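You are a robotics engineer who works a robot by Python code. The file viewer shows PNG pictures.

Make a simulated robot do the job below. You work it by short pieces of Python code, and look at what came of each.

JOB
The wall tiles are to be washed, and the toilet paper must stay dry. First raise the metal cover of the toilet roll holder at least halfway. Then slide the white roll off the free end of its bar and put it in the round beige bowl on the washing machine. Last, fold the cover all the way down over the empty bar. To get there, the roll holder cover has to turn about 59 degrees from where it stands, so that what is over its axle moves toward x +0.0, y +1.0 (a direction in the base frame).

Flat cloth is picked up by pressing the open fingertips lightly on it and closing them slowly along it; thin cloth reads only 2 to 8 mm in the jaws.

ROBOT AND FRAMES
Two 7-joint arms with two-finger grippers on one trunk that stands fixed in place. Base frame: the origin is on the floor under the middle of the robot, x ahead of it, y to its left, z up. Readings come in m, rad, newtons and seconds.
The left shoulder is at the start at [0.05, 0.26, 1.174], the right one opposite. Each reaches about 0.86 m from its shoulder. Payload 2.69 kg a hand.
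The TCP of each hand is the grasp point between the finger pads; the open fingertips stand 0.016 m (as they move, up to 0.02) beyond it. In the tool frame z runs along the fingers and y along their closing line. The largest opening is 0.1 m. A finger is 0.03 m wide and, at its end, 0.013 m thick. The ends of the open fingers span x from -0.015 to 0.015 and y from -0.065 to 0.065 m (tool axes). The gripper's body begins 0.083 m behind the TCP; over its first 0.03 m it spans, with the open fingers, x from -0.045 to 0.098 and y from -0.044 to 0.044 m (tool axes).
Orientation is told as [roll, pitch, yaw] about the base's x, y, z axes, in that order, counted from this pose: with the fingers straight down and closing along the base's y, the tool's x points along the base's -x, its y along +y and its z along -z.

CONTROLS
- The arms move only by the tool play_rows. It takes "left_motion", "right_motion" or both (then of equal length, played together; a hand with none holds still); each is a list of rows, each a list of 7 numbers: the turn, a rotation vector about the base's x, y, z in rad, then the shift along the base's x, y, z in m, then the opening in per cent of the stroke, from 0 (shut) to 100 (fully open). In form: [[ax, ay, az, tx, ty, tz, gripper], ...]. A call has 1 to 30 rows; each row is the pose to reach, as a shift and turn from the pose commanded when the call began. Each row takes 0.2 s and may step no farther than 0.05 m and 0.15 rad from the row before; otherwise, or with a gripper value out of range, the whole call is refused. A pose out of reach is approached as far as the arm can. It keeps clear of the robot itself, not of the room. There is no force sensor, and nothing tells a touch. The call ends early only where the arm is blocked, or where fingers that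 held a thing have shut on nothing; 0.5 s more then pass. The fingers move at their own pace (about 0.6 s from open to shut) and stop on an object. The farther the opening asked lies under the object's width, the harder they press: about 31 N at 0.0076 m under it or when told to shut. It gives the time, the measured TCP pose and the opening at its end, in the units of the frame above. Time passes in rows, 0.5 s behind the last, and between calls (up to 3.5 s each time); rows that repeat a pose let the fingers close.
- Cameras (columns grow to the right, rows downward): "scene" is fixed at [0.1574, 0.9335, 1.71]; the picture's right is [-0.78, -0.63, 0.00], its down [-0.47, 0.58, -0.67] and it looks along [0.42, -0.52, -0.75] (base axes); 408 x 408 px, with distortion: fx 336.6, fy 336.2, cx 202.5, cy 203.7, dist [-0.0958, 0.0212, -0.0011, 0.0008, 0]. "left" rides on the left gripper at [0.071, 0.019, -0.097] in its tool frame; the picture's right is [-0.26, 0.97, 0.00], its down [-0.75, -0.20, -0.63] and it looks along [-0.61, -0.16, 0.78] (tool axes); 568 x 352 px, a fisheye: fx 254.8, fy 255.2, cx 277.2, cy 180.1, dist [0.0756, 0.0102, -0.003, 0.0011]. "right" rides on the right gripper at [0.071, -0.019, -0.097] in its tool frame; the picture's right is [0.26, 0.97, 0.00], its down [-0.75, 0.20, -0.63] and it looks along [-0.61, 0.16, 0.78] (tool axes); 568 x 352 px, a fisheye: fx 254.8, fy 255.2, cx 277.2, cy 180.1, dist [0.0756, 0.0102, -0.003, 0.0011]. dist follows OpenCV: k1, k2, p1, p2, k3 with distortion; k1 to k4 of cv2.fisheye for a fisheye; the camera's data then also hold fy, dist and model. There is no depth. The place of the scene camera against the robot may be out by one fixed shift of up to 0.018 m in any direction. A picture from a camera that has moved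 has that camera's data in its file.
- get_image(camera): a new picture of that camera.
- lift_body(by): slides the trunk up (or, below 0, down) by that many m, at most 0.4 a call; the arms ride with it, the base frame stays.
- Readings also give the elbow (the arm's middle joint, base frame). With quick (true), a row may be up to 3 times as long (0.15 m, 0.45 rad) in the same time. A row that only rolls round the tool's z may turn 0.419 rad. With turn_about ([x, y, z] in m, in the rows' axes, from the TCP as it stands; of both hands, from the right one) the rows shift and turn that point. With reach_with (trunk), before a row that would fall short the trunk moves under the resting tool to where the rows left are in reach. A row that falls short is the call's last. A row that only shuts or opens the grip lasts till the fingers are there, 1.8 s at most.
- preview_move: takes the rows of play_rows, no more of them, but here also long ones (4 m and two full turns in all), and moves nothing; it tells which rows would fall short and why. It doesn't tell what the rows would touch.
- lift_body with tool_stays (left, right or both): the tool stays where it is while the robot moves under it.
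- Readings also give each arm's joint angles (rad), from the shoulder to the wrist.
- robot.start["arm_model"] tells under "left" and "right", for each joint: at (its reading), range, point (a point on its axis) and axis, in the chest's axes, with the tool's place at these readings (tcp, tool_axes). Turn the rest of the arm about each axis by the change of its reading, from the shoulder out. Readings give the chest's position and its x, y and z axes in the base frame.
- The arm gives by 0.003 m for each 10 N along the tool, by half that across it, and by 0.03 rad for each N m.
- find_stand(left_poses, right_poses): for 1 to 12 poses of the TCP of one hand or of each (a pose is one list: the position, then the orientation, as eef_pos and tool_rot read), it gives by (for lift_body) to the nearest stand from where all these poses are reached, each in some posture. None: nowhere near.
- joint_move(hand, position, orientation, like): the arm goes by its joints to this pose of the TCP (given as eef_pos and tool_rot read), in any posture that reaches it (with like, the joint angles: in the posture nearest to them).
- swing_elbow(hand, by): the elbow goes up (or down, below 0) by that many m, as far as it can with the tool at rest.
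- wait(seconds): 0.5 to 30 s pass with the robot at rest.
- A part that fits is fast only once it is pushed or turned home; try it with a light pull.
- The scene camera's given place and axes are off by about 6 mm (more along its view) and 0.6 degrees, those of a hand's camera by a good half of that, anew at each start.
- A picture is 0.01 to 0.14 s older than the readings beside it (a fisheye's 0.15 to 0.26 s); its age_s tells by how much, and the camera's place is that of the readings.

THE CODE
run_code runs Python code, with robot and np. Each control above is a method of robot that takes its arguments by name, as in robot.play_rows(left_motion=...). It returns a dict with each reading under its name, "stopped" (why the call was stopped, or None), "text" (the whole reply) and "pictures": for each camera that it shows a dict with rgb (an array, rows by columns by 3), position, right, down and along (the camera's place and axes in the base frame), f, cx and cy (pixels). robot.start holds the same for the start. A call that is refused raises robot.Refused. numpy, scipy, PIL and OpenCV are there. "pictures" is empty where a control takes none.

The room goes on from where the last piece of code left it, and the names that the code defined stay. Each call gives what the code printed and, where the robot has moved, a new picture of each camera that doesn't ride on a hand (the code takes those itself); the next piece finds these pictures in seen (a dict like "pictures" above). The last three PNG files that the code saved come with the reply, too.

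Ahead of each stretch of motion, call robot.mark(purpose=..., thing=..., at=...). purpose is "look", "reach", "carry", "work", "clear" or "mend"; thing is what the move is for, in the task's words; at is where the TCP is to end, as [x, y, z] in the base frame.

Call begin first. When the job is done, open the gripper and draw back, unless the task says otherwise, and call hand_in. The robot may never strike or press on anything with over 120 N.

Request:
begin()

```text
The code runs in /workdir/runs/start0.
clock: 0.0
left_eef_pos: [0.3287, 0.4067, 1.2597]
left_tool_rot: [0.0, 0.002, 0.002]
left_gripper_width: 0.0999
left_joint angles: [0.157, 2.257, 0.29, 1.826, 2.365, -1.772, 0.387]
left_elbow: [0.0397, 0.5153, 1.3895]
right_eef_pos: [0.3711, 0.0538, 1.2376]
right_tool_rot: [0.002, -0.001, -0.001]
right_gripper_width: 0.0998
right_joint angles: [2.089, 0.023, -1.347, 1.395, -1.08, 1.861, -1.635]
right_elbow: [0.3339, -0.2478, 1.342]
trunk travel left (down, up): [-0.232, 0.09]
chest position: [0.0001, -0.0009, 1.1759]
chest axes: [[1.0, 0.0, 0.0], [0.0, 1.0, 0.0], [0.0, 0.0, 1.0]]
at 0 s; pictures: scene
```

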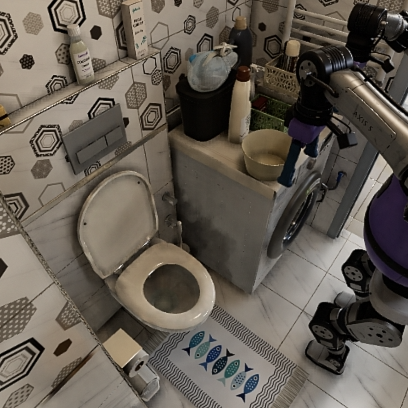

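```python
from PIL import Image
import cv2, json
print(robot.start.keys())
print(robot.start['arm_model'])
print(robot.start['text'])
pics={}
for c in ['scene','left','right']:
    r=robot.get_image(camera=c)
    p=r['pictures'][c]; pics[c]=p
    print(c,{k:v for k,v in p.items() if k!='rgb'})
    im=Image.fromarray(p['rgb']); im=im.resize((im.width*3,im.height*3) if c=='scene' else (im.width*2,im.height*2),Image.LANCZOS); im.save(c+'.png')
```

```text
dict_keys(['stopped', 'text', 'clock', 'left_eef_pos', 'left_tool_rot', 'left_gripper_width', 'left_joint angles', 'left_elbow', 'right_eef_pos', 'right_tool_rot', 'right_gripper_width', 'right_joint angles', 'right_elbow', 'trunk travel left (down, up)', 'chest position', 'chest axes', 'pictures', 'arm_model'])
{'left': {'at': [0.15673, 2.25741, 0.28972, 1.82492, 2.36475, -1.77064, 0.38799], 'range': [[-1.15192, 2.96706], [-0.40143, 2.56563], [-2.56563, 2.56563], [0.03491, 2.51327], [-2.86234, 2.86234], [-2.00713, 2.00713], [-3.00197, 3.00197]], 'point': [[0.05, 0.1914, 0.0], [0.05, 0.26, 0.0], [0.0402, 0.3366, 0.062], [0.0356, 0.5116, 0.214], [0.1312, 0.4878, 0.2483], [0.3287, 0.4073, 0.2915], [0.3287, 0.4073, 0.2365]], 'axis': [[0.0, -1.0, 0.0], [0.9878, 0.0, 0.156], [0.0989, -0.7734, -0.6261], [0.3979, 0.6074, -0.6875], [-0.9077, 0.3698, -0.1986], [-0.3774, -0.926, 0.0007], [0.0002, 0.0007, 1.0]], 'slides': [False, False, False, False, False, False, False], 'tcp': [0.3287, 0.4072, 0.0865], 'tool_axes': [[-1.0, -0.0009, 0.0002], [-0.0009, 1.0, -0.0007], [-0.0002, -0.0007, -1.0]]}, 'right': {'at': [2.08846, 0.02217, -1.34687, 1.39434, -1.08053, 1.8607, -1.63607], 'range': [[-1.15192, 2.96706], [-0.40143, 2.56563], [-2.56563, 2.56563], [0.03491, 2.51327], [-2.86234, 2.86234], [-2.00713, 2.00713], [-3.00197, 3.00197]], 'point':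 [[0.05, -0.1914, 0.0], [0.05, -0.26, 0.0], [0.136, -0.2622, 0.049], [0.3349, -0.2478, 0.1673], [0.3587, -0.1538, 0.2058], [0.3724, 0.0542, 0.2683], [0.3724, 0.0542, 0.2133]], 'axis': [[0.0, -1.0, 0.0], [0.4948, 0.0, -0.869], [0.8688, -0.0222, 0.4947], [-0.4867, -0.2221, 0.8449], [0.0628, 0.9557, 0.2874], [-0.9978, 0.0657, -0.0002], [0.0003, 0.0015, -1.0]], 'slides': [False, False, False, False, False, False, False], 'tcp': [0.3725, 0.0545, 0.0633], 'tool_axes': [[-1.0, 0.0004, -0.0003], [0.0004, 1.0, 0.0015], [0.0003, 0.0015, -1.0]]}}
clock: 0.0
left_eef_pos: [0.3287, 0.4067, 1.2597]
left_tool_rot: [0.0, 0.002, 0.002]
left_gripper_width: 0.0999
left_joint angles: [0.157, 2.257, 0.29, 1.826, 2.365, -1.772, 0.387]
left_elbow: [0.0397, 0.5153, 1.3895]
right_eef_pos: [0.3711, 0.0538, 1.2376]
right_tool_rot: [0.002, -0.001, -0.001]
right_gripper_width: 0.0998
right_joint angles: [2.089, 0.023, -1.347, 1.395, -1.08, 1.861, -1.635]
right_elbow: [0.3339, -0.2478, 1.342]
trunk travel left (down, up): [-0.232, 0.09]
chest position: [0.0001, -0.0009, 1.1759]
chest axes: [[1.0, 0.0, 0.0], [0.0, 1.0, 0.0], [0.0, 0.0, 1.0]]
scene {'position': array([0.1574, 0.9335, 1.71  ]), 'right': array([-0.7757, -0.6311,  0.    ]), 'down': array([-0.4713,  0.5793, -0.665 ]), 'along': array([ 0.4197, -0.5158, -0.7468]), 'f': 336.6, 'cx': 202.5, 'cy': 203.7, 'fy': 336.2, 'dist': array([-0.0958,  0.0212, -0.0011,  0.0008,  0.    ]), 'model': 'radial', 'age_s': 0.11}
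left {'position': array([0.2585, 0.425 , 1.358 ]), 'right': array([ 0.2558,  0.9667, -0.    ]), 'down': array([ 0.7511, -0.1987,  0.6296]), 'along': array([ 0.6087, -0.161 , -0.7769]), 'f': 254.8, 'cx': 277.2, 'cy': 180.1, 'fy': 255.2, 'dist': array([ 0.0756,  0.0102, -0.003 ,  0.0011]), 'model': 'fisheye', 'age_s': 0.16}
right {'position': array([0.3012, 0.0347, 1.3355]), 'right': array([-2.578e-01,  9.662e-01,  9.000e-04]), 'down': array([0.75  , 0.1996, 0.6306]), 'along': array([ 0.609 ,  0.1632, -0.7761]), 'f': 254.8, 'cx': 277.2, 'cy': 180.1, 'fy': 255.2, 'dist': array([ 0.0756,  0.0102, -0.003 ,  0.0011]), 'model': 'fisheye', 'age_s': 0.198}
at 0 s; pictures: scene.png, left.png, right.png
```

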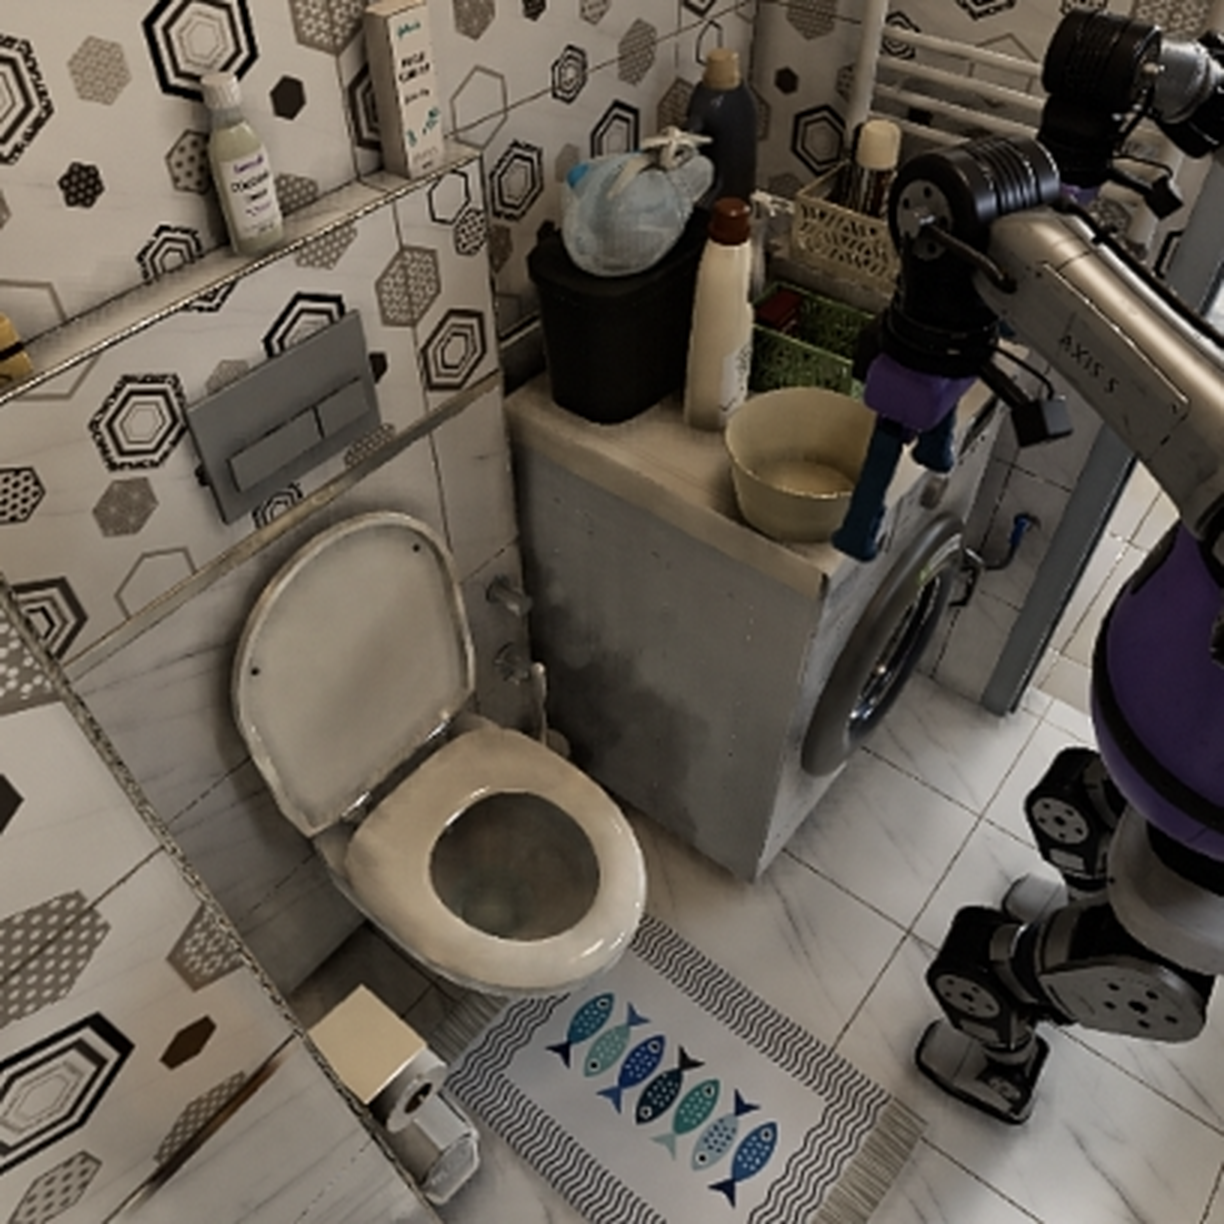

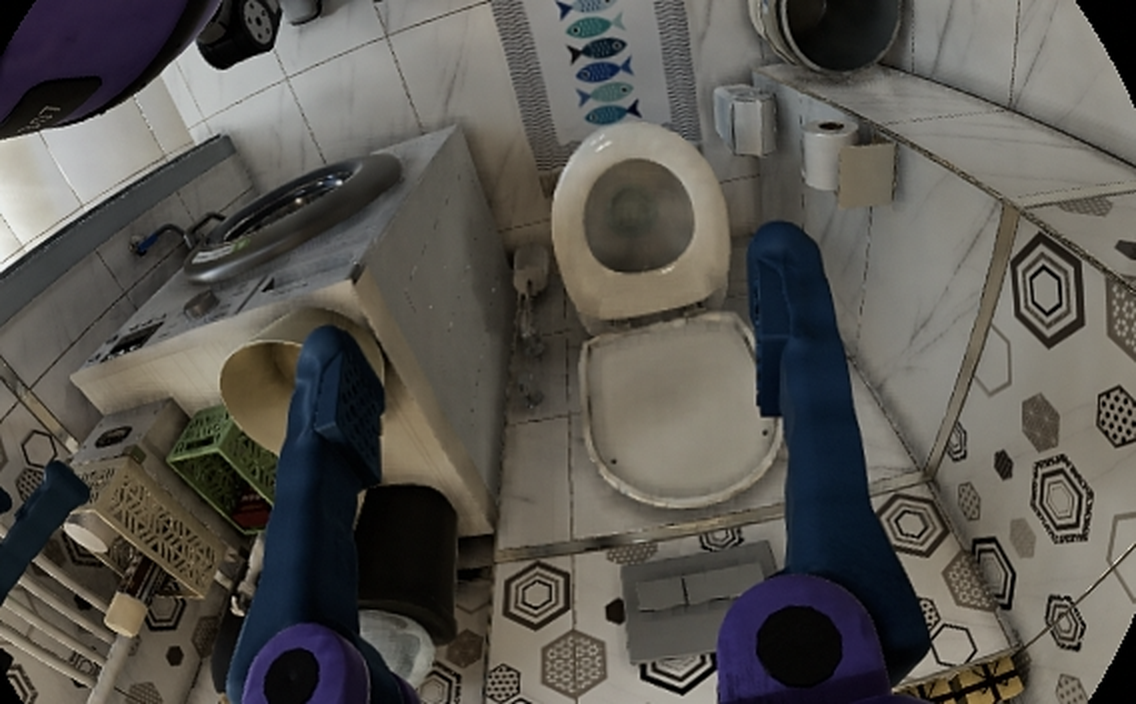

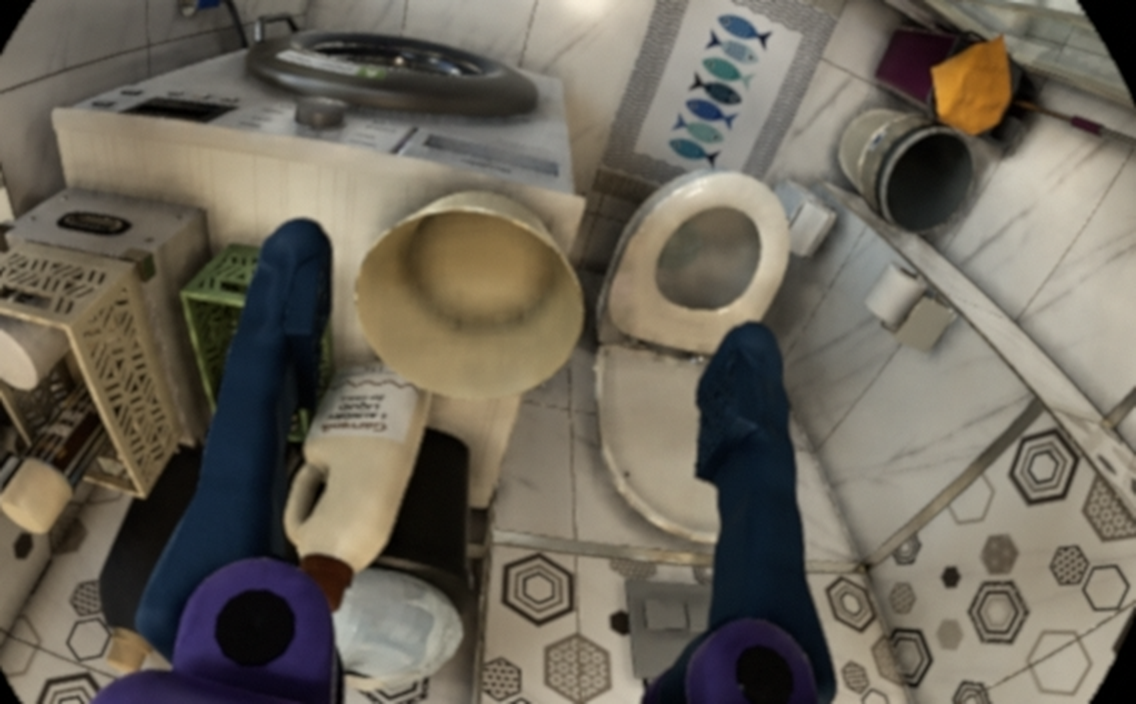

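```python
from scipy.spatial.transform import Rotation as Rot
from PIL import ImageDraw
def Kof(p): return np.array([[p['f'],0,p['cx']],[0,p['fy'],p['cy']],[0,0,1.]])
def Rcam(p): return np.array([p['right'],p['down'],p['along']]).T
def ray(p,uv):
    uv=np.array(uv,float).reshape(-1,1,2)
    if p['model']=='fisheye': n=cv2.fisheye.undistortPoints(uv,Kof(p),np.array(p['dist'],float))
    else: n=cv2.undistortPoints(uv,Kof(p),np.array(p['dist'],float))
    n=n.reshape(-1,2); d=np.c_[n,np.ones(len(n))]@Rcam(p).T
    d/=np.linalg.norm(d,axis=1)[:,None]
    return d[0] if len(d)==1 else d
def proj(p,X):
    X=np.array(X,float).reshape(-1,3); c=(X-p['position'])@Rcam(p)
    if p['model']=='fisheye':
        r=np.hypot(c[:,0],c[:,1]); th=np.arctan2(r,c[:,2]); k=p['dist']
        td=th*(1+k[0]*th**2+k[1]*th**4+k[2]*th**6+k[3]*th**8)
        uv=np.c_[p['f']*td*c[:,0]/np.maximum(r,1e-9)+p['cx'],p['fy']*td*c[:,1]/np.maximum(r,1e-9)+p['cy']]
    else: uv=cv2.projectPoints(c.reshape(-1,1,3),np.zeros(3),np.zeros(3),Kof(p),np.array(p['dist'],float))[0].reshape(-1,2)
    return uv[0] if len(uv)==1 else uv
def tri(obs):
    A=np.zeros((3,3));b=np.zeros(3)
    for p,uv in obs:
        d=ray(p,uv);M=np.eye(3)-np.outer(d,d);A+=M;b+=M@p['position']
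    X=np.linalg.solve(A,b)
    return X,[np.round(proj(p,X)-np.array(uv),1) for p,uv in obs]
def onplane(p,uv,ax,val):
    d=ray(p,uv);return p['position']+d*(val-p['position'][ax])/d[ax]
def crop(p,box,s,name,pts=None,grid=10,gain=1.0,lines=None):
    x0,y0,x1,y1=box
    a=np.clip(p['rgb'].astype(float)*gain,0,255).astype(np.uint8)
    im=Image.fromarray(a).crop(box).resize(((x1-x0)*s,(y1-y0)*s),Image.BICUBIC)
    d=ImageDraw.Draw(im)
    f=lambda u,v:((u-x0+.5)*s,(v-y0+.5)*s)
    if grid:
        for u in range((x0//grid+1)*grid,x1,grid):
            d.line([f(u,y0-.5),(f(u,y0)[0],10)],fill=(255,255,0)); d.text((f(u,y0)[0]+2,10),str(u),fill=(255,255,0))
            for v in range((y0//grid+1)*grid,y1,grid):
                a,b=f(u,v); d.ellipse([a-1,b-1,a+1,b+1],fill=(255,255,0))
        for v in range((y0//grid+1)*grid,y1,grid):
            d.text((2,f(x0,v)[1]-5),str(v),fill=(255,255,0))
    if pts is not None:
        for u,v in np.array(pts).reshape(-1,2):
            a,b=f(u,v); d.ellipse([a-2,b-2,a+2,b+2],fill=(255,0,0))
    if lines is not None:
        for L in lines:
            d.line([f(u,v) for u,v in L],fill=(0,255,0))
    im.save(name)
crop(pics['scene'],(85,315,175,405),11,'a.png')
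crop(pics['left'],(380,40,470,120),11,'b.png',gain=1.4)
crop(pics['right'],(410,110,500,190),11,'c.png',gain=1.4)
```

```text
at 0 s; pictures: a.png, b.png, c.png
```

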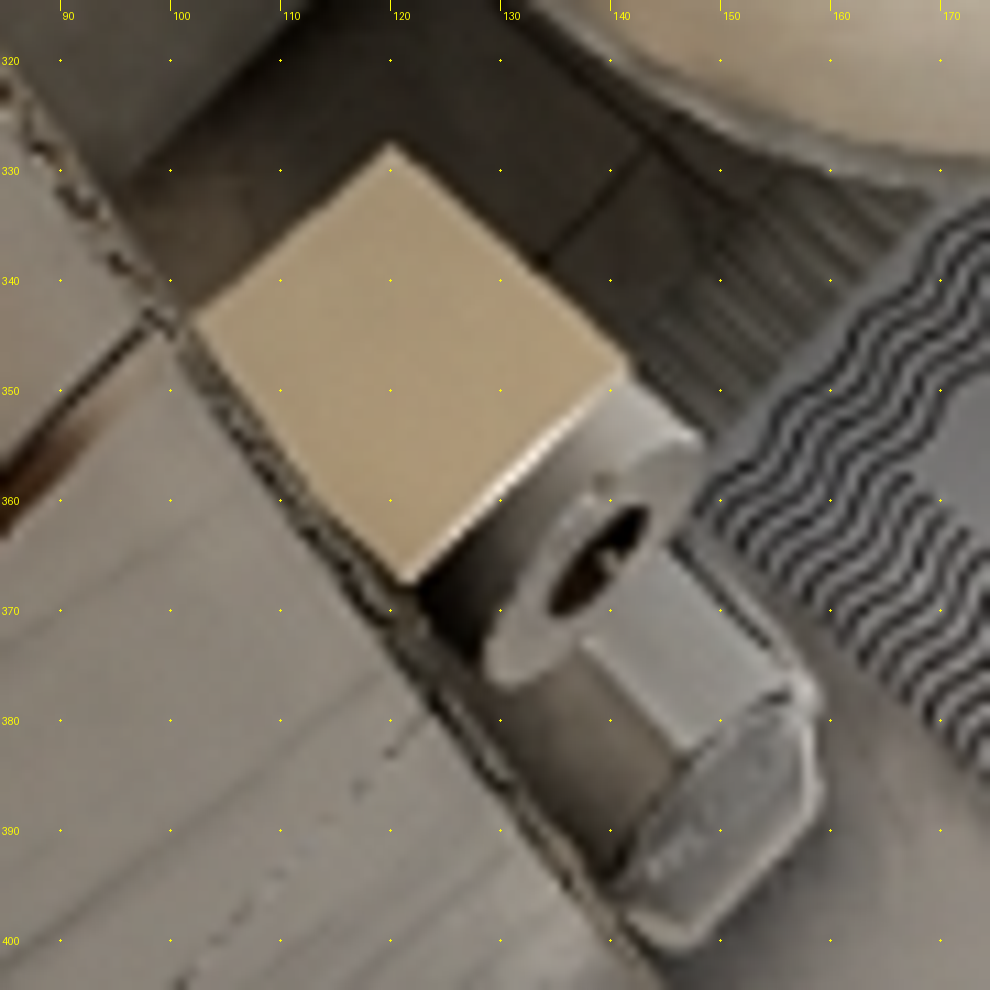

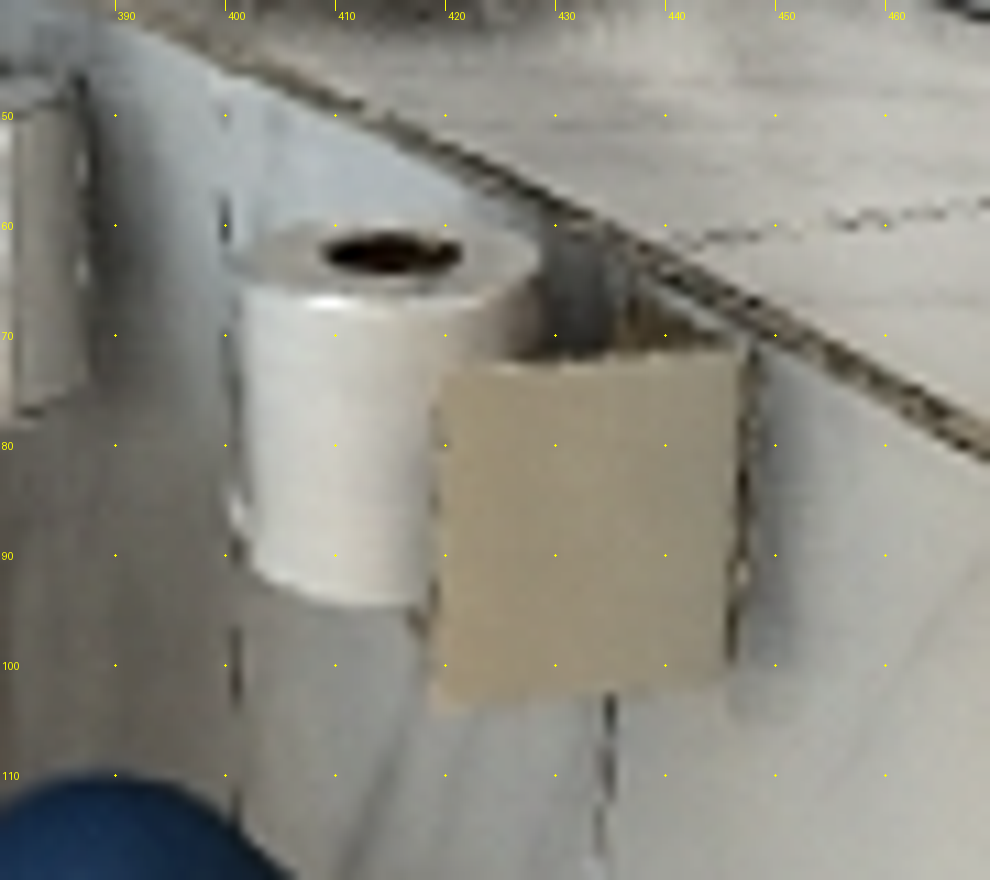

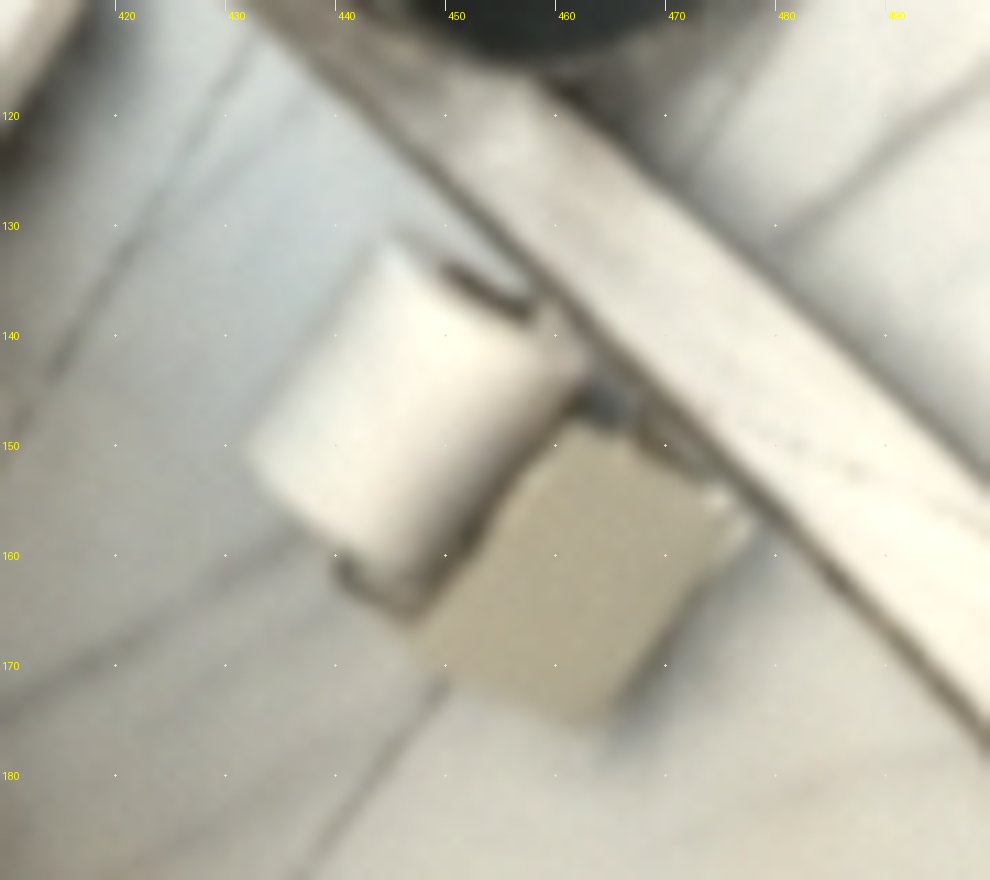

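```python
S,L,Rr=pics['scene'],pics['left'],pics['right']
np.set_printoptions(precision=4,suppress=True)
for n,o in dict(fn=[(142,348),(419.5,73),(461.5,148)],ff=[(120,327.5),(418.5,104.5),(446,169)],hn=[(121.5,368),(446.5,71.3),(476,156)],hf=[(101.5,343.5),(445,101.5),(463,175.5)],hole=[(139,365.5),(415,62.7),(454,136)]).items():
    print(n,tri(list(zip([S,L,Rr],o))), tri(list(zip([L,Rr],o[1:])))[0], tri(list(zip([S,L],o[:2])))[0])
crop(S,(225,105,325,205),10,'a.png',gain=1.4)
crop(Rr,(160,80,310,215),7,'b.png',gain=1.2)
crop(L,(90,130,220,250),7,'c.png',gain=1.4)
```

```text
fn (array([0.525 , 0.7854, 0.6485]), [array([-1.1, -0.8]), array([-0.8, -1.2]), array([0.4, 0. ])]) [0.5288 0.7897 0.6439] [0.5232 0.7852 0.6529]
ff (array([0.6269, 0.7842, 0.6475]), [array([-0.9, -0.8]), array([-0.7, -1.6]), array([0.2, 0.5])]) [0.6304 0.787  0.6446] [0.6255 0.784  0.6522]
hn (array([0.5281, 0.8695, 0.6579]), [array([-1.8, -1. ]), array([-1.5, -1.3]), array([ 0.9, -0.1])]) [0.5363 0.8834 0.6441] [0.5238 0.8684 0.6673]
hf (array([0.6197, 0.861 , 0.6729]), [array([-0.8, -0.1]), array([-1.7, -1.3]), array([0.6, 0.9])]) [0.628  0.875  0.6587] [0.6159 0.8599 0.6841]
hole (array([0.5241, 0.8191, 0.5491]), [array([-0.8, -0.4]), array([-0.9, -1.2]), array([0.3, 0.5])]) [0.5277 0.8247 0.5422] [0.5229 0.8188 0.5552]
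at 0 s; pictures: a.png, b.png, c.png
```

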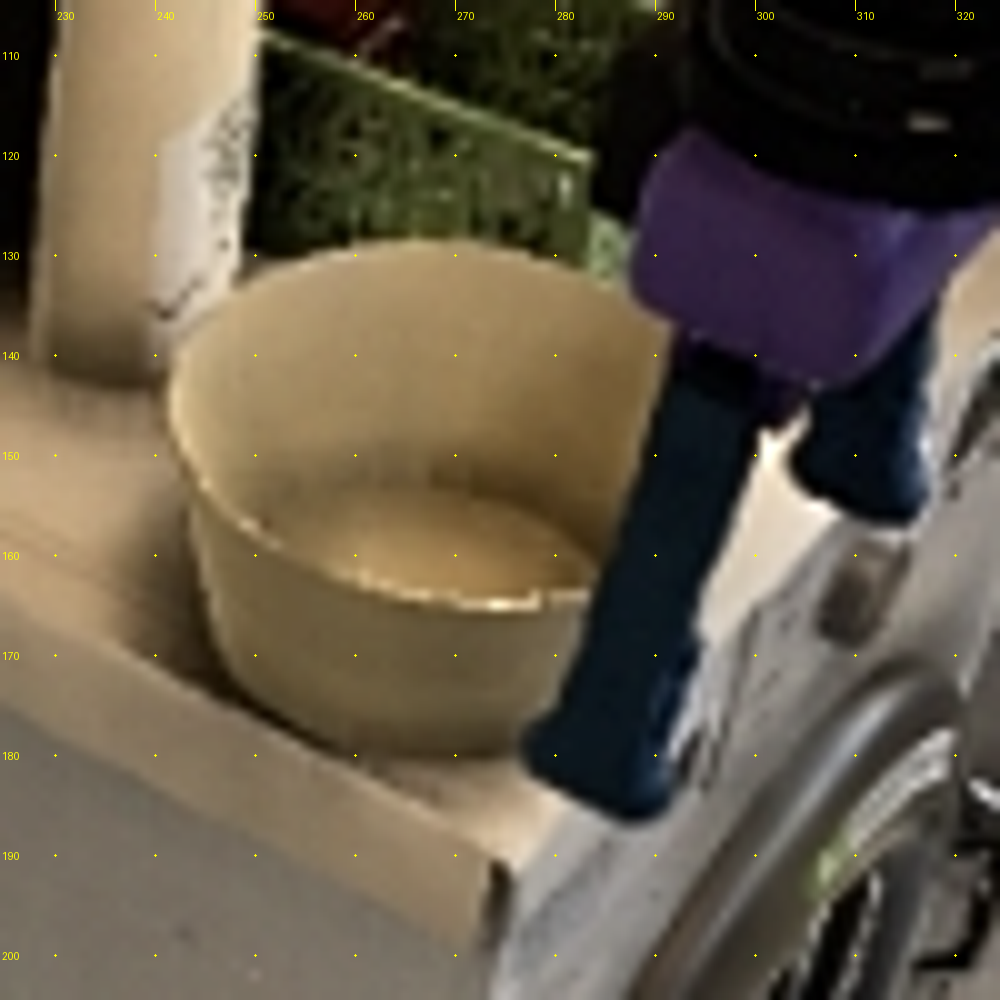

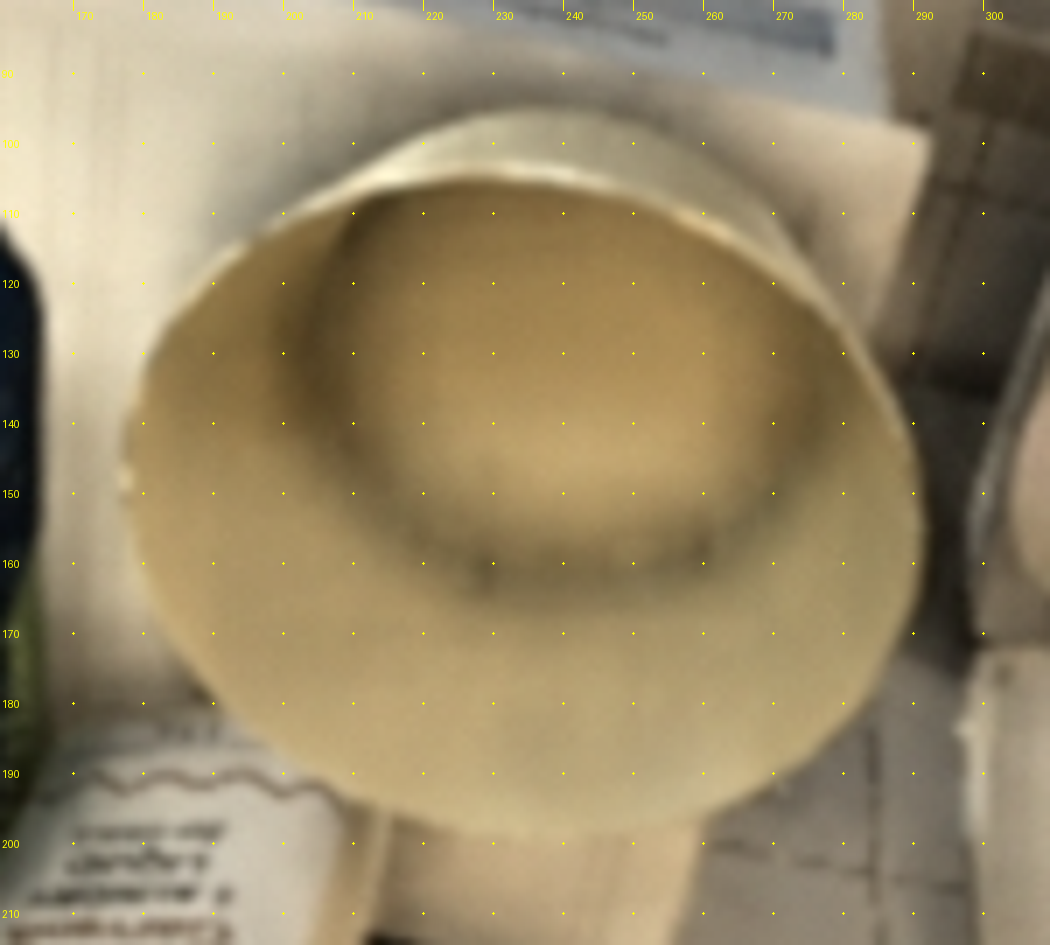

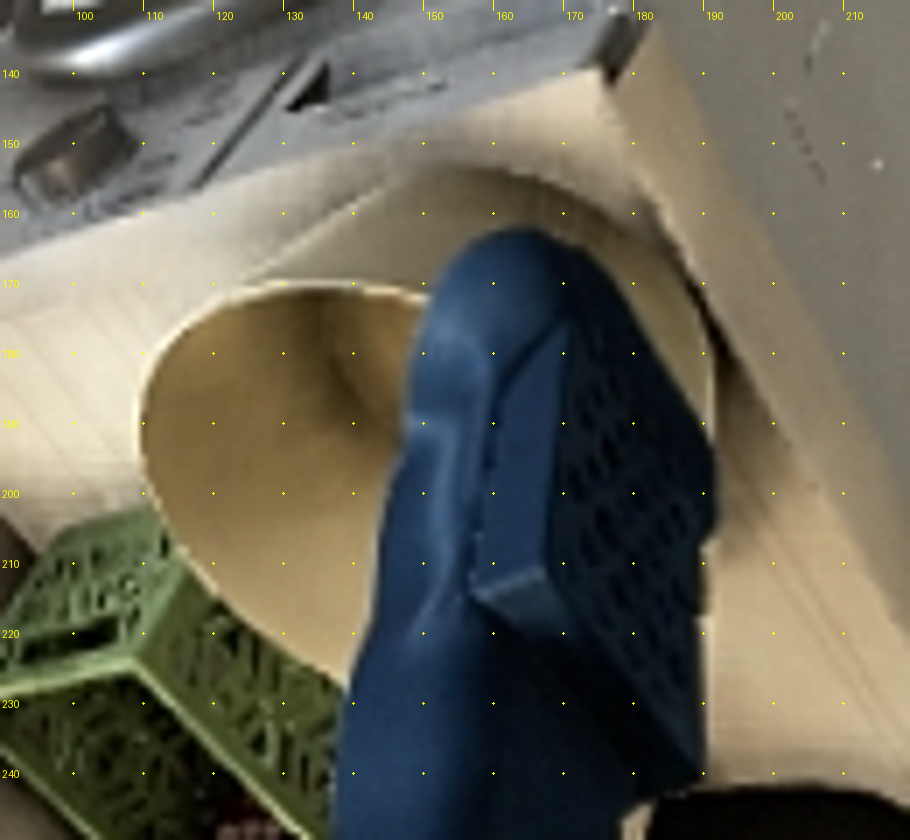

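```python
from scipy.optimize import least_squares
rimS=[(241.5,144),(245,136),(252,131.5),(268,128.5),(283,131.7),(244.5,152),(250,157),(260,162),(274,165),(282,164)]
rimR=[(177.5,148),(181,130),(194,114.5),(215,105),(235,104),(260,111),(277,124),(288,141),(291.5,157),(285,175),(270,191),(250,198),(230,198),(210,193),(190,178),(181,165)]
rimL=[(109.5,190),(113,180),(122,172.5),(135,170.3),(148,171.7),(111,200),(120,214),(130,222),(138,227)]
def res(q):
    out=[]
    for p,pts in [(S,rimS),(Rr,rimR),(L,rimL)]:
        for uv in pts:
            X=onplane(p,uv,2,q[2]); out.append(np.hypot(X[0]-q[0],X[1]-q[1])-q[3])
    return out
f=least_squares(res,[.55,.05,.95,.1]);print(f.x,np.round(f.fun,4))
print('wm corner',tri([(S,(274,190.5)),(Rr,(288,98)),(L,(176,139.5))]))
for z in (.84,.85,.86):
  print(z,[onplane(Rr,uv,2,z) for uv in [(238,95),(240,163),(203,132),(276,135)]])
# roll
for uv in [(128.5,374),(131,377),(148,355),(148.5,358),(135,360),(142,368.5)]: print(onplane(S,uv,0,0.524))
for uv in [(401,64),(428.5,62.5),(412,67),(415,59)]: print(onplane(L,uv,0,0.524))
# wall edge
for uv in [(85,320),(100,345),(120,372),(140,397)]: print('S',ray(S,uv))
for uv in [(390,41),(420,54),(447,69),(470,80)]: d=ray(L,uv);print('L',d,d[1]/d[0])
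for uv in [(433,110),(460,137),(480,157),(499,177)]: d=ray(Rr,uv);print('R',d,d[1]/d[0])
```

```text
[0.5758 0.0235 0.9449 0.107 ] [ 0.0013 -0.003  -0.0071 -0.0091 -0.0108  0.0031  0.0029  0.0029  0.005
  0.0018 -0.0007 -0.0002 -0.0008 -0.0012 -0.0016 -0.001  -0.0012 -0.0004
  0.0013 -0.0011  0.0003 -0.0007 -0.0019  0.0004 -0.0006  0.0003  0.0034
  0.0001 -0.0018 -0.0046 -0.0055  0.0064  0.0086  0.0072  0.0083]
wm corner (array([0.4869, 0.1066, 0.8253]), [array([1.3, 0.6]), array([-0.7,  1.9]), array([0.9, 0.1])])
0.84 [array([0.4961, 0.0049, 0.84  ]), array([0.6621, 0.0394, 0.84  ]), array([ 0.5991, -0.0568,  0.84  ]), array([0.567 , 0.1033, 0.84  ])]
0.85 [array([0.4922, 0.0055, 0.85  ]), array([0.6548, 0.0393, 0.85  ]), array([ 0.5931, -0.0549,  0.85  ]), array([0.5616, 0.1019, 0.85  ])]
0.86 [array([0.4882, 0.0061, 0.86  ]), array([0.6475, 0.0392, 0.86  ]), array([ 0.5871, -0.0531,  0.86  ]), array([0.5563, 0.1006, 0.86  ])]
[0.524  0.8604 0.5617]
[0.524  0.859  0.5198]
[0.524 0.774 0.544]
[0.524  0.7765 0.517 ]
[0.524  0.8206 0.6093]
[0.524  0.8131 0.4915]
[0.524  0.7694 0.5539]
[0.524  0.8552 0.5808]
[0.524  0.7866 0.6   ]
[0.524  0.8348 0.524 ]
S [ 0.4734 -0.0753 -0.8776]
S [ 0.4049 -0.0597 -0.9124]
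S [ 0.3228 -0.049  -0.9452]
S [ 0.244  -0.0409 -0.9689]
L [ 0.21    0.3532 -0.9117] 1.682299594495494
L [ 0.2582  0.4419 -0.8591] 1.711633227580037
L [ 0.3055  0.5161 -0.8002] 1.6896178234344286
L [ 0.3342  0.5762 -0.7458] 1.7240480996181333
R [ 0.1576  0.6131 -0.7741] 3.890357365009916
R [ 0.1873  0.7062 -0.6828] 3.7703353372265336
R [ 0.2033  0.7669 -0.6087] 3.772248903553453
R [ 0.2163  0.8183 -0.5325] 3.7828209315955315
at 0 s; pictures: none, as the robot has not moved
```

```python
AM=robot.start['arm_model']
R0=np.diag([-1.,1,-1])
def rpy2R(r): return Rot.from_euler('xyz',r).as_matrix()@R0
def R2rpy(R): return Rot.from_matrix(R@R0).as_euler('xyz')
def fk(q,chest,hand='left',allp=False):
    m=AM[hand];R=np.eye(3);t=np.zeros(3);pts=[]
    for i in range(7):
        p=np.array(m['point'][i]);a=np.array(m['axis'][i]);a=a/np.linalg.norm(a)
        pts.append(R@p+t+chest)
        Ri=Rot.from_rotvec(a*(q[i]-m['at'][i])).as_matrix()
        t=R@(p-Ri@p)+t;R=R@Ri
    P=R@np.array(m['tcp'])+t+chest;Rt=R@np.array(m['tool_axes']).T
    return (P,Rt,np.array(pts)) if allp else (P,Rt)
def ik(P,R,chest,q0,hand='left'):
    rg=np.array(AM[hand]['range']);q0=np.clip(q0,rg[:,0]+1e-3,rg[:,1]-1e-3)
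    def r(q):
        p,Rt=fk(q,chest,hand);return np.r_[p-P,0.2*Rot.from_matrix(Rt@R.T).as_rotvec(),0.0005*(q-q0)]
    f=least_squares(r,q0,bounds=(rg[:,0],rg[:,1]));return f.x,np.linalg.norm(f.fun[:6])
q=np.array(AM['left']['at'])
for e in [0.035,0.1,0.2,0.3,0.4,0.5,0.7]:
    qq=q.copy();qq[3]=e;P,R,pts=fk(qq,np.zeros(3),allp=True);print(e,np.linalg.norm(pts[5]-pts[1]))
def Rg(al,be):
    # al: angle between the fingers and the bar (x); be: dip of the fingers in the y-z plane
    al,be=np.radians([al,be])
    z=np.array([np.cos(al),np.sin(al)*np.cos(be),-np.sin(al)*np.sin(be)]);y=np.array([0,np.sin(be),np.cos(be)])
    return np.array([np.cross(y,z),y,z]).T
sh=np.array([.05,.26,1.1759-.232])
for al in (30,35,40,45,50):
  for be in (10,20,30,40):
    R=Rg(al,be);P=np.array([.548,.819,.549]);w=P-.205*R[:,2]
    r=robot.find_stand(left_poses=[list(P)+list(R2rpy(R))])
    print(al,be,round(np.linalg.norm(w-sh),4),r['text'][:150].replace('\n',' | '))
```

```text
0.035 0.6505992753153784
0.1 0.6511845170287053
0.2 0.6507422645242549
0.3 0.648673880329846
0.4 0.6449845380303106
0.5 0.639683465781105
0.7 0.6243031696805453
30 10 0.6743 by: None
30 20 0.668 by: None
30 30 0.6648 by: None
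30 40 0.6647 by: None
35 10 0.6675 by: None
35 20 0.6602 by: None
35 30 0.6564 by: None
35 40 0.6564 by: None
40 10 0.6625 by: None
40 20 0.6542 by: None
40 30 0.6499 by: None
40 40 0.6498 by: None
45 10 0.6592 by: None
45 20 0.6501 by: None
45 30 0.6454 by: None
45 40 0.6452 by: None
50 10 0.6579 by: None
50 20 0.6479 by: None
50 30 0.6428 by: None
50 40 0.6426 by: None
at 0 s; pictures: scene
```

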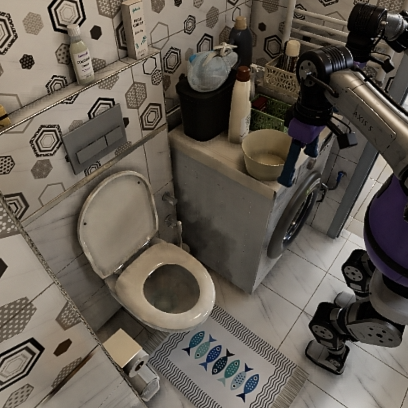

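```python
def fs(P,R):
    r=robot.find_stand(left_poses=[[float(v) for v in list(P)+list(R2rpy(R))]]);return r.get('by')
flip=np.diag([-1.,-1,1])
for R,n in [(Rg(50,30),'a'),(Rg(50,30)@flip,'flip')]:
  for d in (0,0.005,0.01,0.015,0.02,0.03,0.05,0.08):
    P=np.array([.548,.819,.549]);u=(P-sh)/np.linalg.norm(P-sh);P=P-d*u;w=P-.205*R[:,2]
    print(n,d,P,round(np.linalg.norm(w-sh),4),fs(P,R))
```

```text
a 0 [0.548 0.819 0.549] 0.6428 None
a 0.005 [0.5451 0.8157 0.5513] 0.6378 None
a 0.01 [0.5421 0.8124 0.5537] 0.6328 None
a 0.015 [0.5392 0.8091 0.556 ] 0.6278 None
a 0.02 [0.5362 0.8058 0.5583] 0.6228 None
a 0.03 [0.5303 0.7992 0.563 ] 0.6128 None
a 0.05 [0.5186 0.786  0.5723] 0.5928 -0.2
a 0.08 [0.5009 0.7662 0.5863] 0.5628 -0.2
flip 0 [0.548 0.819 0.549] 0.6428 None
flip 0.005 [0.5451 0.8157 0.5513] 0.6378 None
flip 0.01 [0.5421 0.8124 0.5537] 0.6328 None
flip 0.015 [0.5392 0.8091 0.556 ] 0.6278 None
flip 0.02 [0.5362 0.8058 0.5583] 0.6228 None
flip 0.03 [0.5303 0.7992 0.563 ] 0.6128 None
flip 0.05 [0.5186 0.786  0.5723] 0.5928 -0.2
flip 0.08 [0.5009 0.7662 0.5863] 0.5628 -0.2
at 0 s; pictures: scene
```

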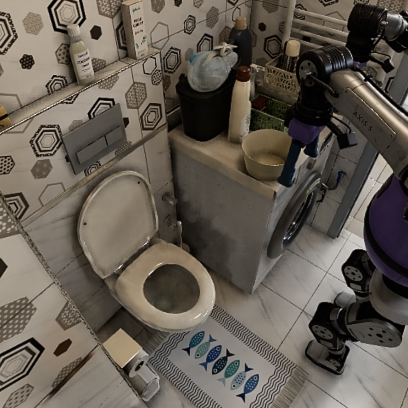

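```python
st=robot.start
P0=np.array(st['left_eef_pos']);Rs=rpy2R(st['left_tool_rot'])
def row(P,R,g,P0,Rs): return [float(v) for v in list(Rot.from_matrix(R@Rs.T).as_rotvec())+list(P-P0)+[g]]
for d in (0,0.01,0.02,0.04):
    R=Rg(50,30)
    P=np.array([.548,.819,.549]);u=(P-sh)/np.linalg.norm(P-sh);P=P-d*u;w=P-.205*R[:,2]
    up=np.array([0,0,.232])
    r=robot.preview_move(left_motion=[row(P-0.12*u+up,R,100,P0,Rs),row(P+up,R,100,P0,Rs)])
    print(d,round(np.linalg.norm(w-sh),4),r['text'])
```

```text
0 0.6428 every row is in reach
0.01 0.6328 every row is in reach
0.02 0.6228 every row is in reach
0.04 0.6028 every row is in reach
at 0 s; pictures: scene
```

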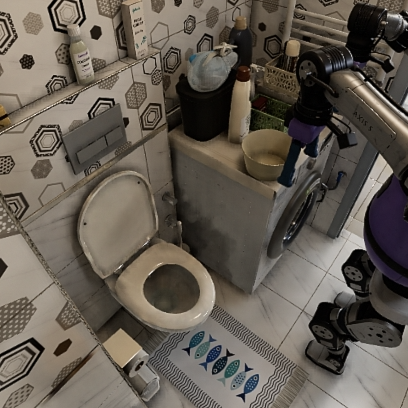

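```python
for al,be in [(45,30),(45,20),(40,30),(40,20),(35,30),(35,20),(30,30),(30,10),(20,20)]:
    R=Rg(al,be)
    P=np.array([.548,.819,.549]);u=(P-sh)/np.linalg.norm(P-sh);w=P-.205*R[:,2]
    r=robot.preview_move(left_motion=[row(P-0.12*u+up,R,100,P0,Rs),row(P+up,R,100,P0,Rs)])
    print(al,be,round(np.linalg.norm(w-sh),4),r['text'])
print(tri([(S,(158,378)),(L,(366,51))]))
```

```text
45 30 0.6454 every row is in reach
45 20 0.6501 every row is in reach
40 30 0.6499 every row is in reach
40 20 0.6542 left hand would fall short: row 2 (row 2: the arm is stretched; short by 0.004 m and 0.0 rad; the last pose is in reach with the trunk moved by -0.15 m; with reach_with the robot looks for a place from which the rows are in reach)
35 30 0.6564 left hand would fall short: row 2 (row 2: the arm is stretched; short by 0.005 m and 0.0 rad; the last pose is in reach with the trunk moved by -0.15 m; with reach_with the robot looks for a place from which the rows are in reach)
35 20 0.6602 left hand would fall short: row 2 (row 2: the arm is stretched; short by 0.008 m and 0.0 rad; the last pose is in reach with the trunk moved by -0.15 m; with reach_with the robot looks for a place from which the rows are in reach)
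30 30 0.6648 left hand would fall short: row 2 (row 2: the arm is stretched; short by 0.013 m and 0.0 rad; the last pose is in reach with the trunk moved by -0.15 m; with reach_with the robot looks for a place from which the rows are in reach)
30 10 0.6743 left hand would fall short: row 2 (row 2: the arm is stretched; short by 0.022 m and 0.0 rad; the last pose is in reach with the trunk moved by -0.15 m; with reach_with the robot looks for a place from which the rows are in reach)
20 20 0.6885 left hand would fall short: row 2 (row 2: the arm is stretched; short by 0.037 m and 0.0 rad; the last pose is in reach with the trunk moved by -0.2 m; with reach_with the robot looks for a place from which the rows are in reach)
(array([0.5501, 0.7648, 0.1695]), [array([-1.6, -1.6]), array([-0.4, -2.1])])
at 0 s; pictures: scene
```

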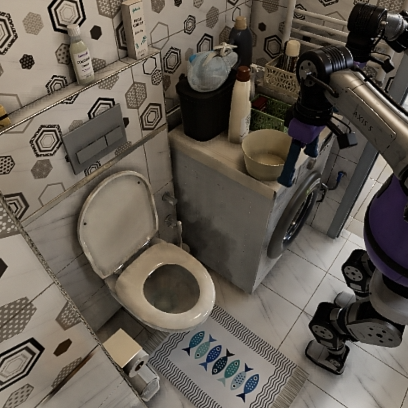

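```python
def camat(P,R):
    p=dict(L);p['position']=P+R@np.array([.071,.019,-.097])
    Rc=Rs.T@Rcam(L);M=R@Rc;p['right'],p['down'],p['along']=M.T;return p
key=np.array([[.525,.785,.648],[.627,.785,.648],[.525,.87,.66],[.524,.863,.55],[.524,.819,.505],[.524,.775,.55]])
for P,R in [(np.array([.49,.735,.635]),Rg(48,15)),(np.array([.48,.73,.635]),Rg(50,15))]:
    print(proj(camat(P,R),key))
chest=np.array([0,0,1.1759-.232])
def simpath(way,q,n=10):
    for (Pa,Ra),(Pb,Rb) in zip(way[:-1],way[1:]):
        rv=Rot.from_matrix(Rb@Ra.T).as_rotvec()
        for s in np.linspace(0,1,n+1)[1:]:
            q,e=ik(Pa+(Pb-Pa)*s,Rot.from_rotvec(rv*s).as_matrix()@Ra,chest,q)
            if e>1e-3: print('err',s,e)
        print(np.round(q,2),fk(q,chest,allp=True)[2][3],round(np.linalg.norm(rv),2))
    return q
def Rplace(al,az):
    al,az=np.radians([al,az]);h=np.array([np.cos(az),np.sin(az),0]);Z=np.array([0,0,1.])
    z=np.sin(al)*h-np.cos(al)*Z;x=np.cos(al)*h+np.sin(al)*Z
    return np.array([x,np.cross(z,x),z]).T
for az in (-10,-40,-70):
  print(az)
  way=[(P0-up,Rs),(np.array([.49,.735,.635]),Rg(48,15)),(np.array([.55,.795,.62]),Rg(48,15)),(np.array([.55,.82,.71]),Rg(48,15)),(np.array([.49,.78,.57]),Rg(45,25)),(np.array([.543,.819,.549]),Rg(45,25)),(np.array([.42,.819,.549]),Rg(45,25)),(np.array([.47,.5,.95]),Rg(45,25)),(np.array([.576,.02,1.07]),Rplace(45,az)),(np.array([.576,.02,.92]),Rplace(45,az))]
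  simpath(way,np.array(st['left_joint angles']))
```

```text
[[313.7248 104.9179]
 [319.0933 146.4336]
 [333.1288   5.6495]
 [198.2068  23.1115]
 [142.9951  73.4897]
 [176.9829 119.7962]]
[[315.5059 107.3701]
 [320.6874 149.3371]
 [333.7376  15.3894]
 [206.9493  30.9435]
 [153.9571  77.5277]
 [186.6139 120.9665]]
-10
[ 0.08  1.26 -0.56  1.41 -0.48 -0.83  0.69] [0.0753 0.5708 0.834 ] 1.47
[ 0.42  1.02 -0.59  0.9  -0.64 -0.51  0.62] [0.1399 0.5353 0.7845] 0.0
[ 0.48  1.21 -0.64  1.05 -0.3  -0.51  0.37] [0.1243 0.5639 0.8371] 0.0
[ 0.13  1.12 -0.51  1.07 -0.64 -0.47  0.88] [0.0864 0.5528 0.7946] 0.18
[ 0.59  0.86 -0.65  0.41 -1.48 -0.2   1.52] [0.1881 0.5025 0.7667] 0.0
[-0.05  1.2  -0.55  1.02 -0.94 -0.46  1.37] [0.0611 0.5641 0.8147] 0.0
[-0.04  2.34 -0.07  2.3   0.69 -1.17  0.81] [0.0793 0.4977 1.1718] 0.0
err 0.9 0.029373668566141063
err 1.0 0.07067656003648223
[-0.99  2.57  1.57  1.76  1.42 -1.14 -2.08] [0.2901 0.423  1.1023] 2.48
err 0.1 0.06813045228868031
err 0.2 0.06578048288170536
err 0.30000000000000004 0.06362231634546223
err 0.4 0.061650943003659156
err 0.5 0.05986074089804761
err 0.6000000000000001 0.05825243602013274
err 0.7000000000000001 0.05697376028703755
err 0.8 0.056093741857093406
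err 0.9 0.05562129480943712
err 1.0 0.055564762650218
[-1.15  2.57  1.42  1.91  1.17 -1.05 -1.87] [0.3139 0.4232 1.0581] 0.0
-40
[ 0.08  1.26 -0.56  1.41 -0.48 -0.83  0.69] [0.0753 0.5708 0.834 ] 1.47
[ 0.42  1.02 -0.59  0.9  -0.64 -0.51  0.62] [0.1399 0.5353 0.7845] 0.0
[ 0.48  1.21 -0.64  1.05 -0.3  -0.51  0.37] [0.1243 0.5639 0.8371] 0.0
[ 0.13  1.12 -0.51  1.07 -0.64 -0.47  0.88] [0.0864 0.5528 0.7946] 0.18
[ 0.59  0.86 -0.65  0.41 -1.48 -0.2   1.52] [0.1881 0.5025 0.7667] 0.0
[-0.05  1.2  -0.55  1.02 -0.94 -0.46  1.37] [0.0611 0.5641 0.8147] 0.0
[-0.04  2.34 -0.07  2.3   0.69 -1.17  0.81] [0.0793 0.4977 1.1718] 0.0
err 1.0 0.03907552510345832
[-1.02  2.57  1.57  1.62  1.73 -0.99 -2.69] [0.2947 0.423  1.0952] 2.83
err 0.1 0.03588644263003539
err 0.2 0.03290543300361108
err 0.30000000000000004 0.030131351846140405
err 0.4 0.027562462411385217
err 0.5 0.025196449906239253
err 0.6000000000000001 0.02311670708716071
err 0.7000000000000001 0.02146536176712025
err 0.8 0.020261578369112746
err 0.9 0.019523343240165535
err 1.0 0.01926873626672934
[-1.15  2.57  1.39  1.78  1.48 -0.81 -2.5 ] [0.3141 0.4232 1.0575] 0.0
-70
[ 0.08  1.26 -0.56  1.41 -0.48 -0.83  0.69] [0.0753 0.5708 0.834 ] 1.47
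[ 0.42  1.02 -0.59  0.9  -0.64 -0.51  0.62] [0.1399 0.5353 0.7845] 0.0
[ 0.48  1.21 -0.64  1.05 -0.3  -0.51  0.37] [0.1243 0.5639 0.8371] 0.0
[ 0.13  1.12 -0.51  1.07 -0.64 -0.47  0.88] [0.0864 0.5528 0.7946] 0.18
[ 0.59  0.86 -0.65  0.41 -1.48 -0.2   1.52] [0.1881 0.5025 0.7667] 0.0
[-0.05  1.2  -0.55  1.02 -0.94 -0.46  1.37] [0.0611 0.5641 0.8147] 0.0
[-0.04  2.34 -0.07  2.3   0.69 -1.17  0.81] [0.0793 0.4977 1.1718] 0.0
err 0.5 0.009872701172094675
err 0.6000000000000001 0.02610546757246831
err 0.7000000000000001 0.03469476514226466
err 0.8 0.03705292973123354
err 0.9 0.036779185155289995
err 1.0 0.038517313386769
[-1.07  2.57  1.57  1.45  2.18 -1.    2.85] [0.3024 0.423  1.0818] 3.08
err 0.1 0.0349224732940365
err 0.2 0.03152722588364689
err 0.30000000000000004 0.02833280261486724
err 0.4 0.025375978636371043
err 0.5 0.022800529928045418
err 0.6000000000000001 0.02063686268425516
err 0.7000000000000001 0.01890321752315024
err 0.8 0.0176184272526876
err 0.9 0.016801846681439938
err 1.0 0.01647320021341013
[-1.15  2.57  1.32  1.59  2.17 -0.75  2.78] [0.3145 0.4235 1.0563] 0.0
at 0 s; pictures: none, as the robot has not moved
```

```python
def slerp(Ra,Rb,s): return Rot.from_rotvec(Rot.from_matrix(Rb@Ra.T).as_rotvec()*s).as_matrix()@Ra
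for lift in (0,0.12,0.232):
 for az in (-10,-30,-50,-70):
  Rp=Rplace(45,az);G=Rg(45,25);dz=np.array([0,0,lift])
  way=[(np.array([.49,.735,.635]),Rg(48,15)),(np.array([.543,.819,.549]),G),(np.array([.42,.819,.549]),G),(np.array([.52,.56,.85])-dz*.5,slerp(G,Rp,.35)),(np.array([.57,.28,1.05])-dz,slerp(G,Rp,.7)),(np.array([.576,.02,1.07])-dz,Rp),(np.array([.576,.02,.92])-dz,Rp)]
  try:
    r=robot.preview_move(left_motion=[row(P+up,R,100,P0,Rs) for P,R in way]);print(lift,az,r['text'])
  except Exception as e: print(lift,az,e)
```

```text
0 -10 left hand would fall short: row 6, 7 (row 6: joint 2 at its end (1 is at the shoulder); short by 0.212 m and 4.555 rad; the last pose is in reach with the trunk moved by 0.05 m; with reach_with the robot looks for a place from which the rows are in reach)
0 -30 left hand would fall short: row 6, 7 (row 6: joint 2 at its end (1 is at the shoulder); short by 0.2 m and 4.206 rad; another posture of the arm reaches the last pose; with reach_with the robot looks for a place from which the rows are in reach)
0 -50 left hand would fall short: row 5, 6, 7 (row 5: joint 5, 7 at its end (1 is at the shoulder); short by 0.003 m and 0.035 rad; another posture of the arm reaches the last pose; with reach_with the robot looks for a place from which the rows are in reach)
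0 -70 every row is in reach
0.12 -10 left hand would fall short: row 6, 7 (row 6: joint 1, 2 at its end (1 is at the shoulder); short by 0.202 m and 4.328 rad; another posture of the arm reaches the last pose; with reach_with the robot looks for a place from which the rows are in reach)
0.12 -30 left hand would fall short: row 6, 7 (row 6: joint 1, 2 at its end (1 is at the shoulder); short by 0.19 m and 4.014 rad; another posture of the arm reaches the last pose; with reach_with the robot looks for a place from which the rows are in reach)
0.12 -50 left hand would fall short: row 6, 7 (row 6: joint 2, 7 at its end (1 is at the shoulder); short by 0.113 m and 0.401 rad; another posture of the arm reaches the last pose; with reach_with the robot looks for a place from which the rows are in reach)
0.12 -70 every row is in reach
0.232 -10 left hand would fall short: row 6, 7 (row 6: the arm would meet the robot's body; short by 0.018 m and 0.384 rad; another posture of the arm reaches the last pose; with reach_with the robot looks for a place from which the rows are in reach)
0.232 -30 left hand would fall short: row 6, 7 (row 6: the arm would meet the robot's body; short by 0.005 m and 0.105 rad; another posture of the arm reaches the last pose; with reach_with the robot looks for a place from which the rows are in reach)
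0.232 -50 every row is in reach
0.232 -70 every row is in reach
at 0 s; pictures: scene
```

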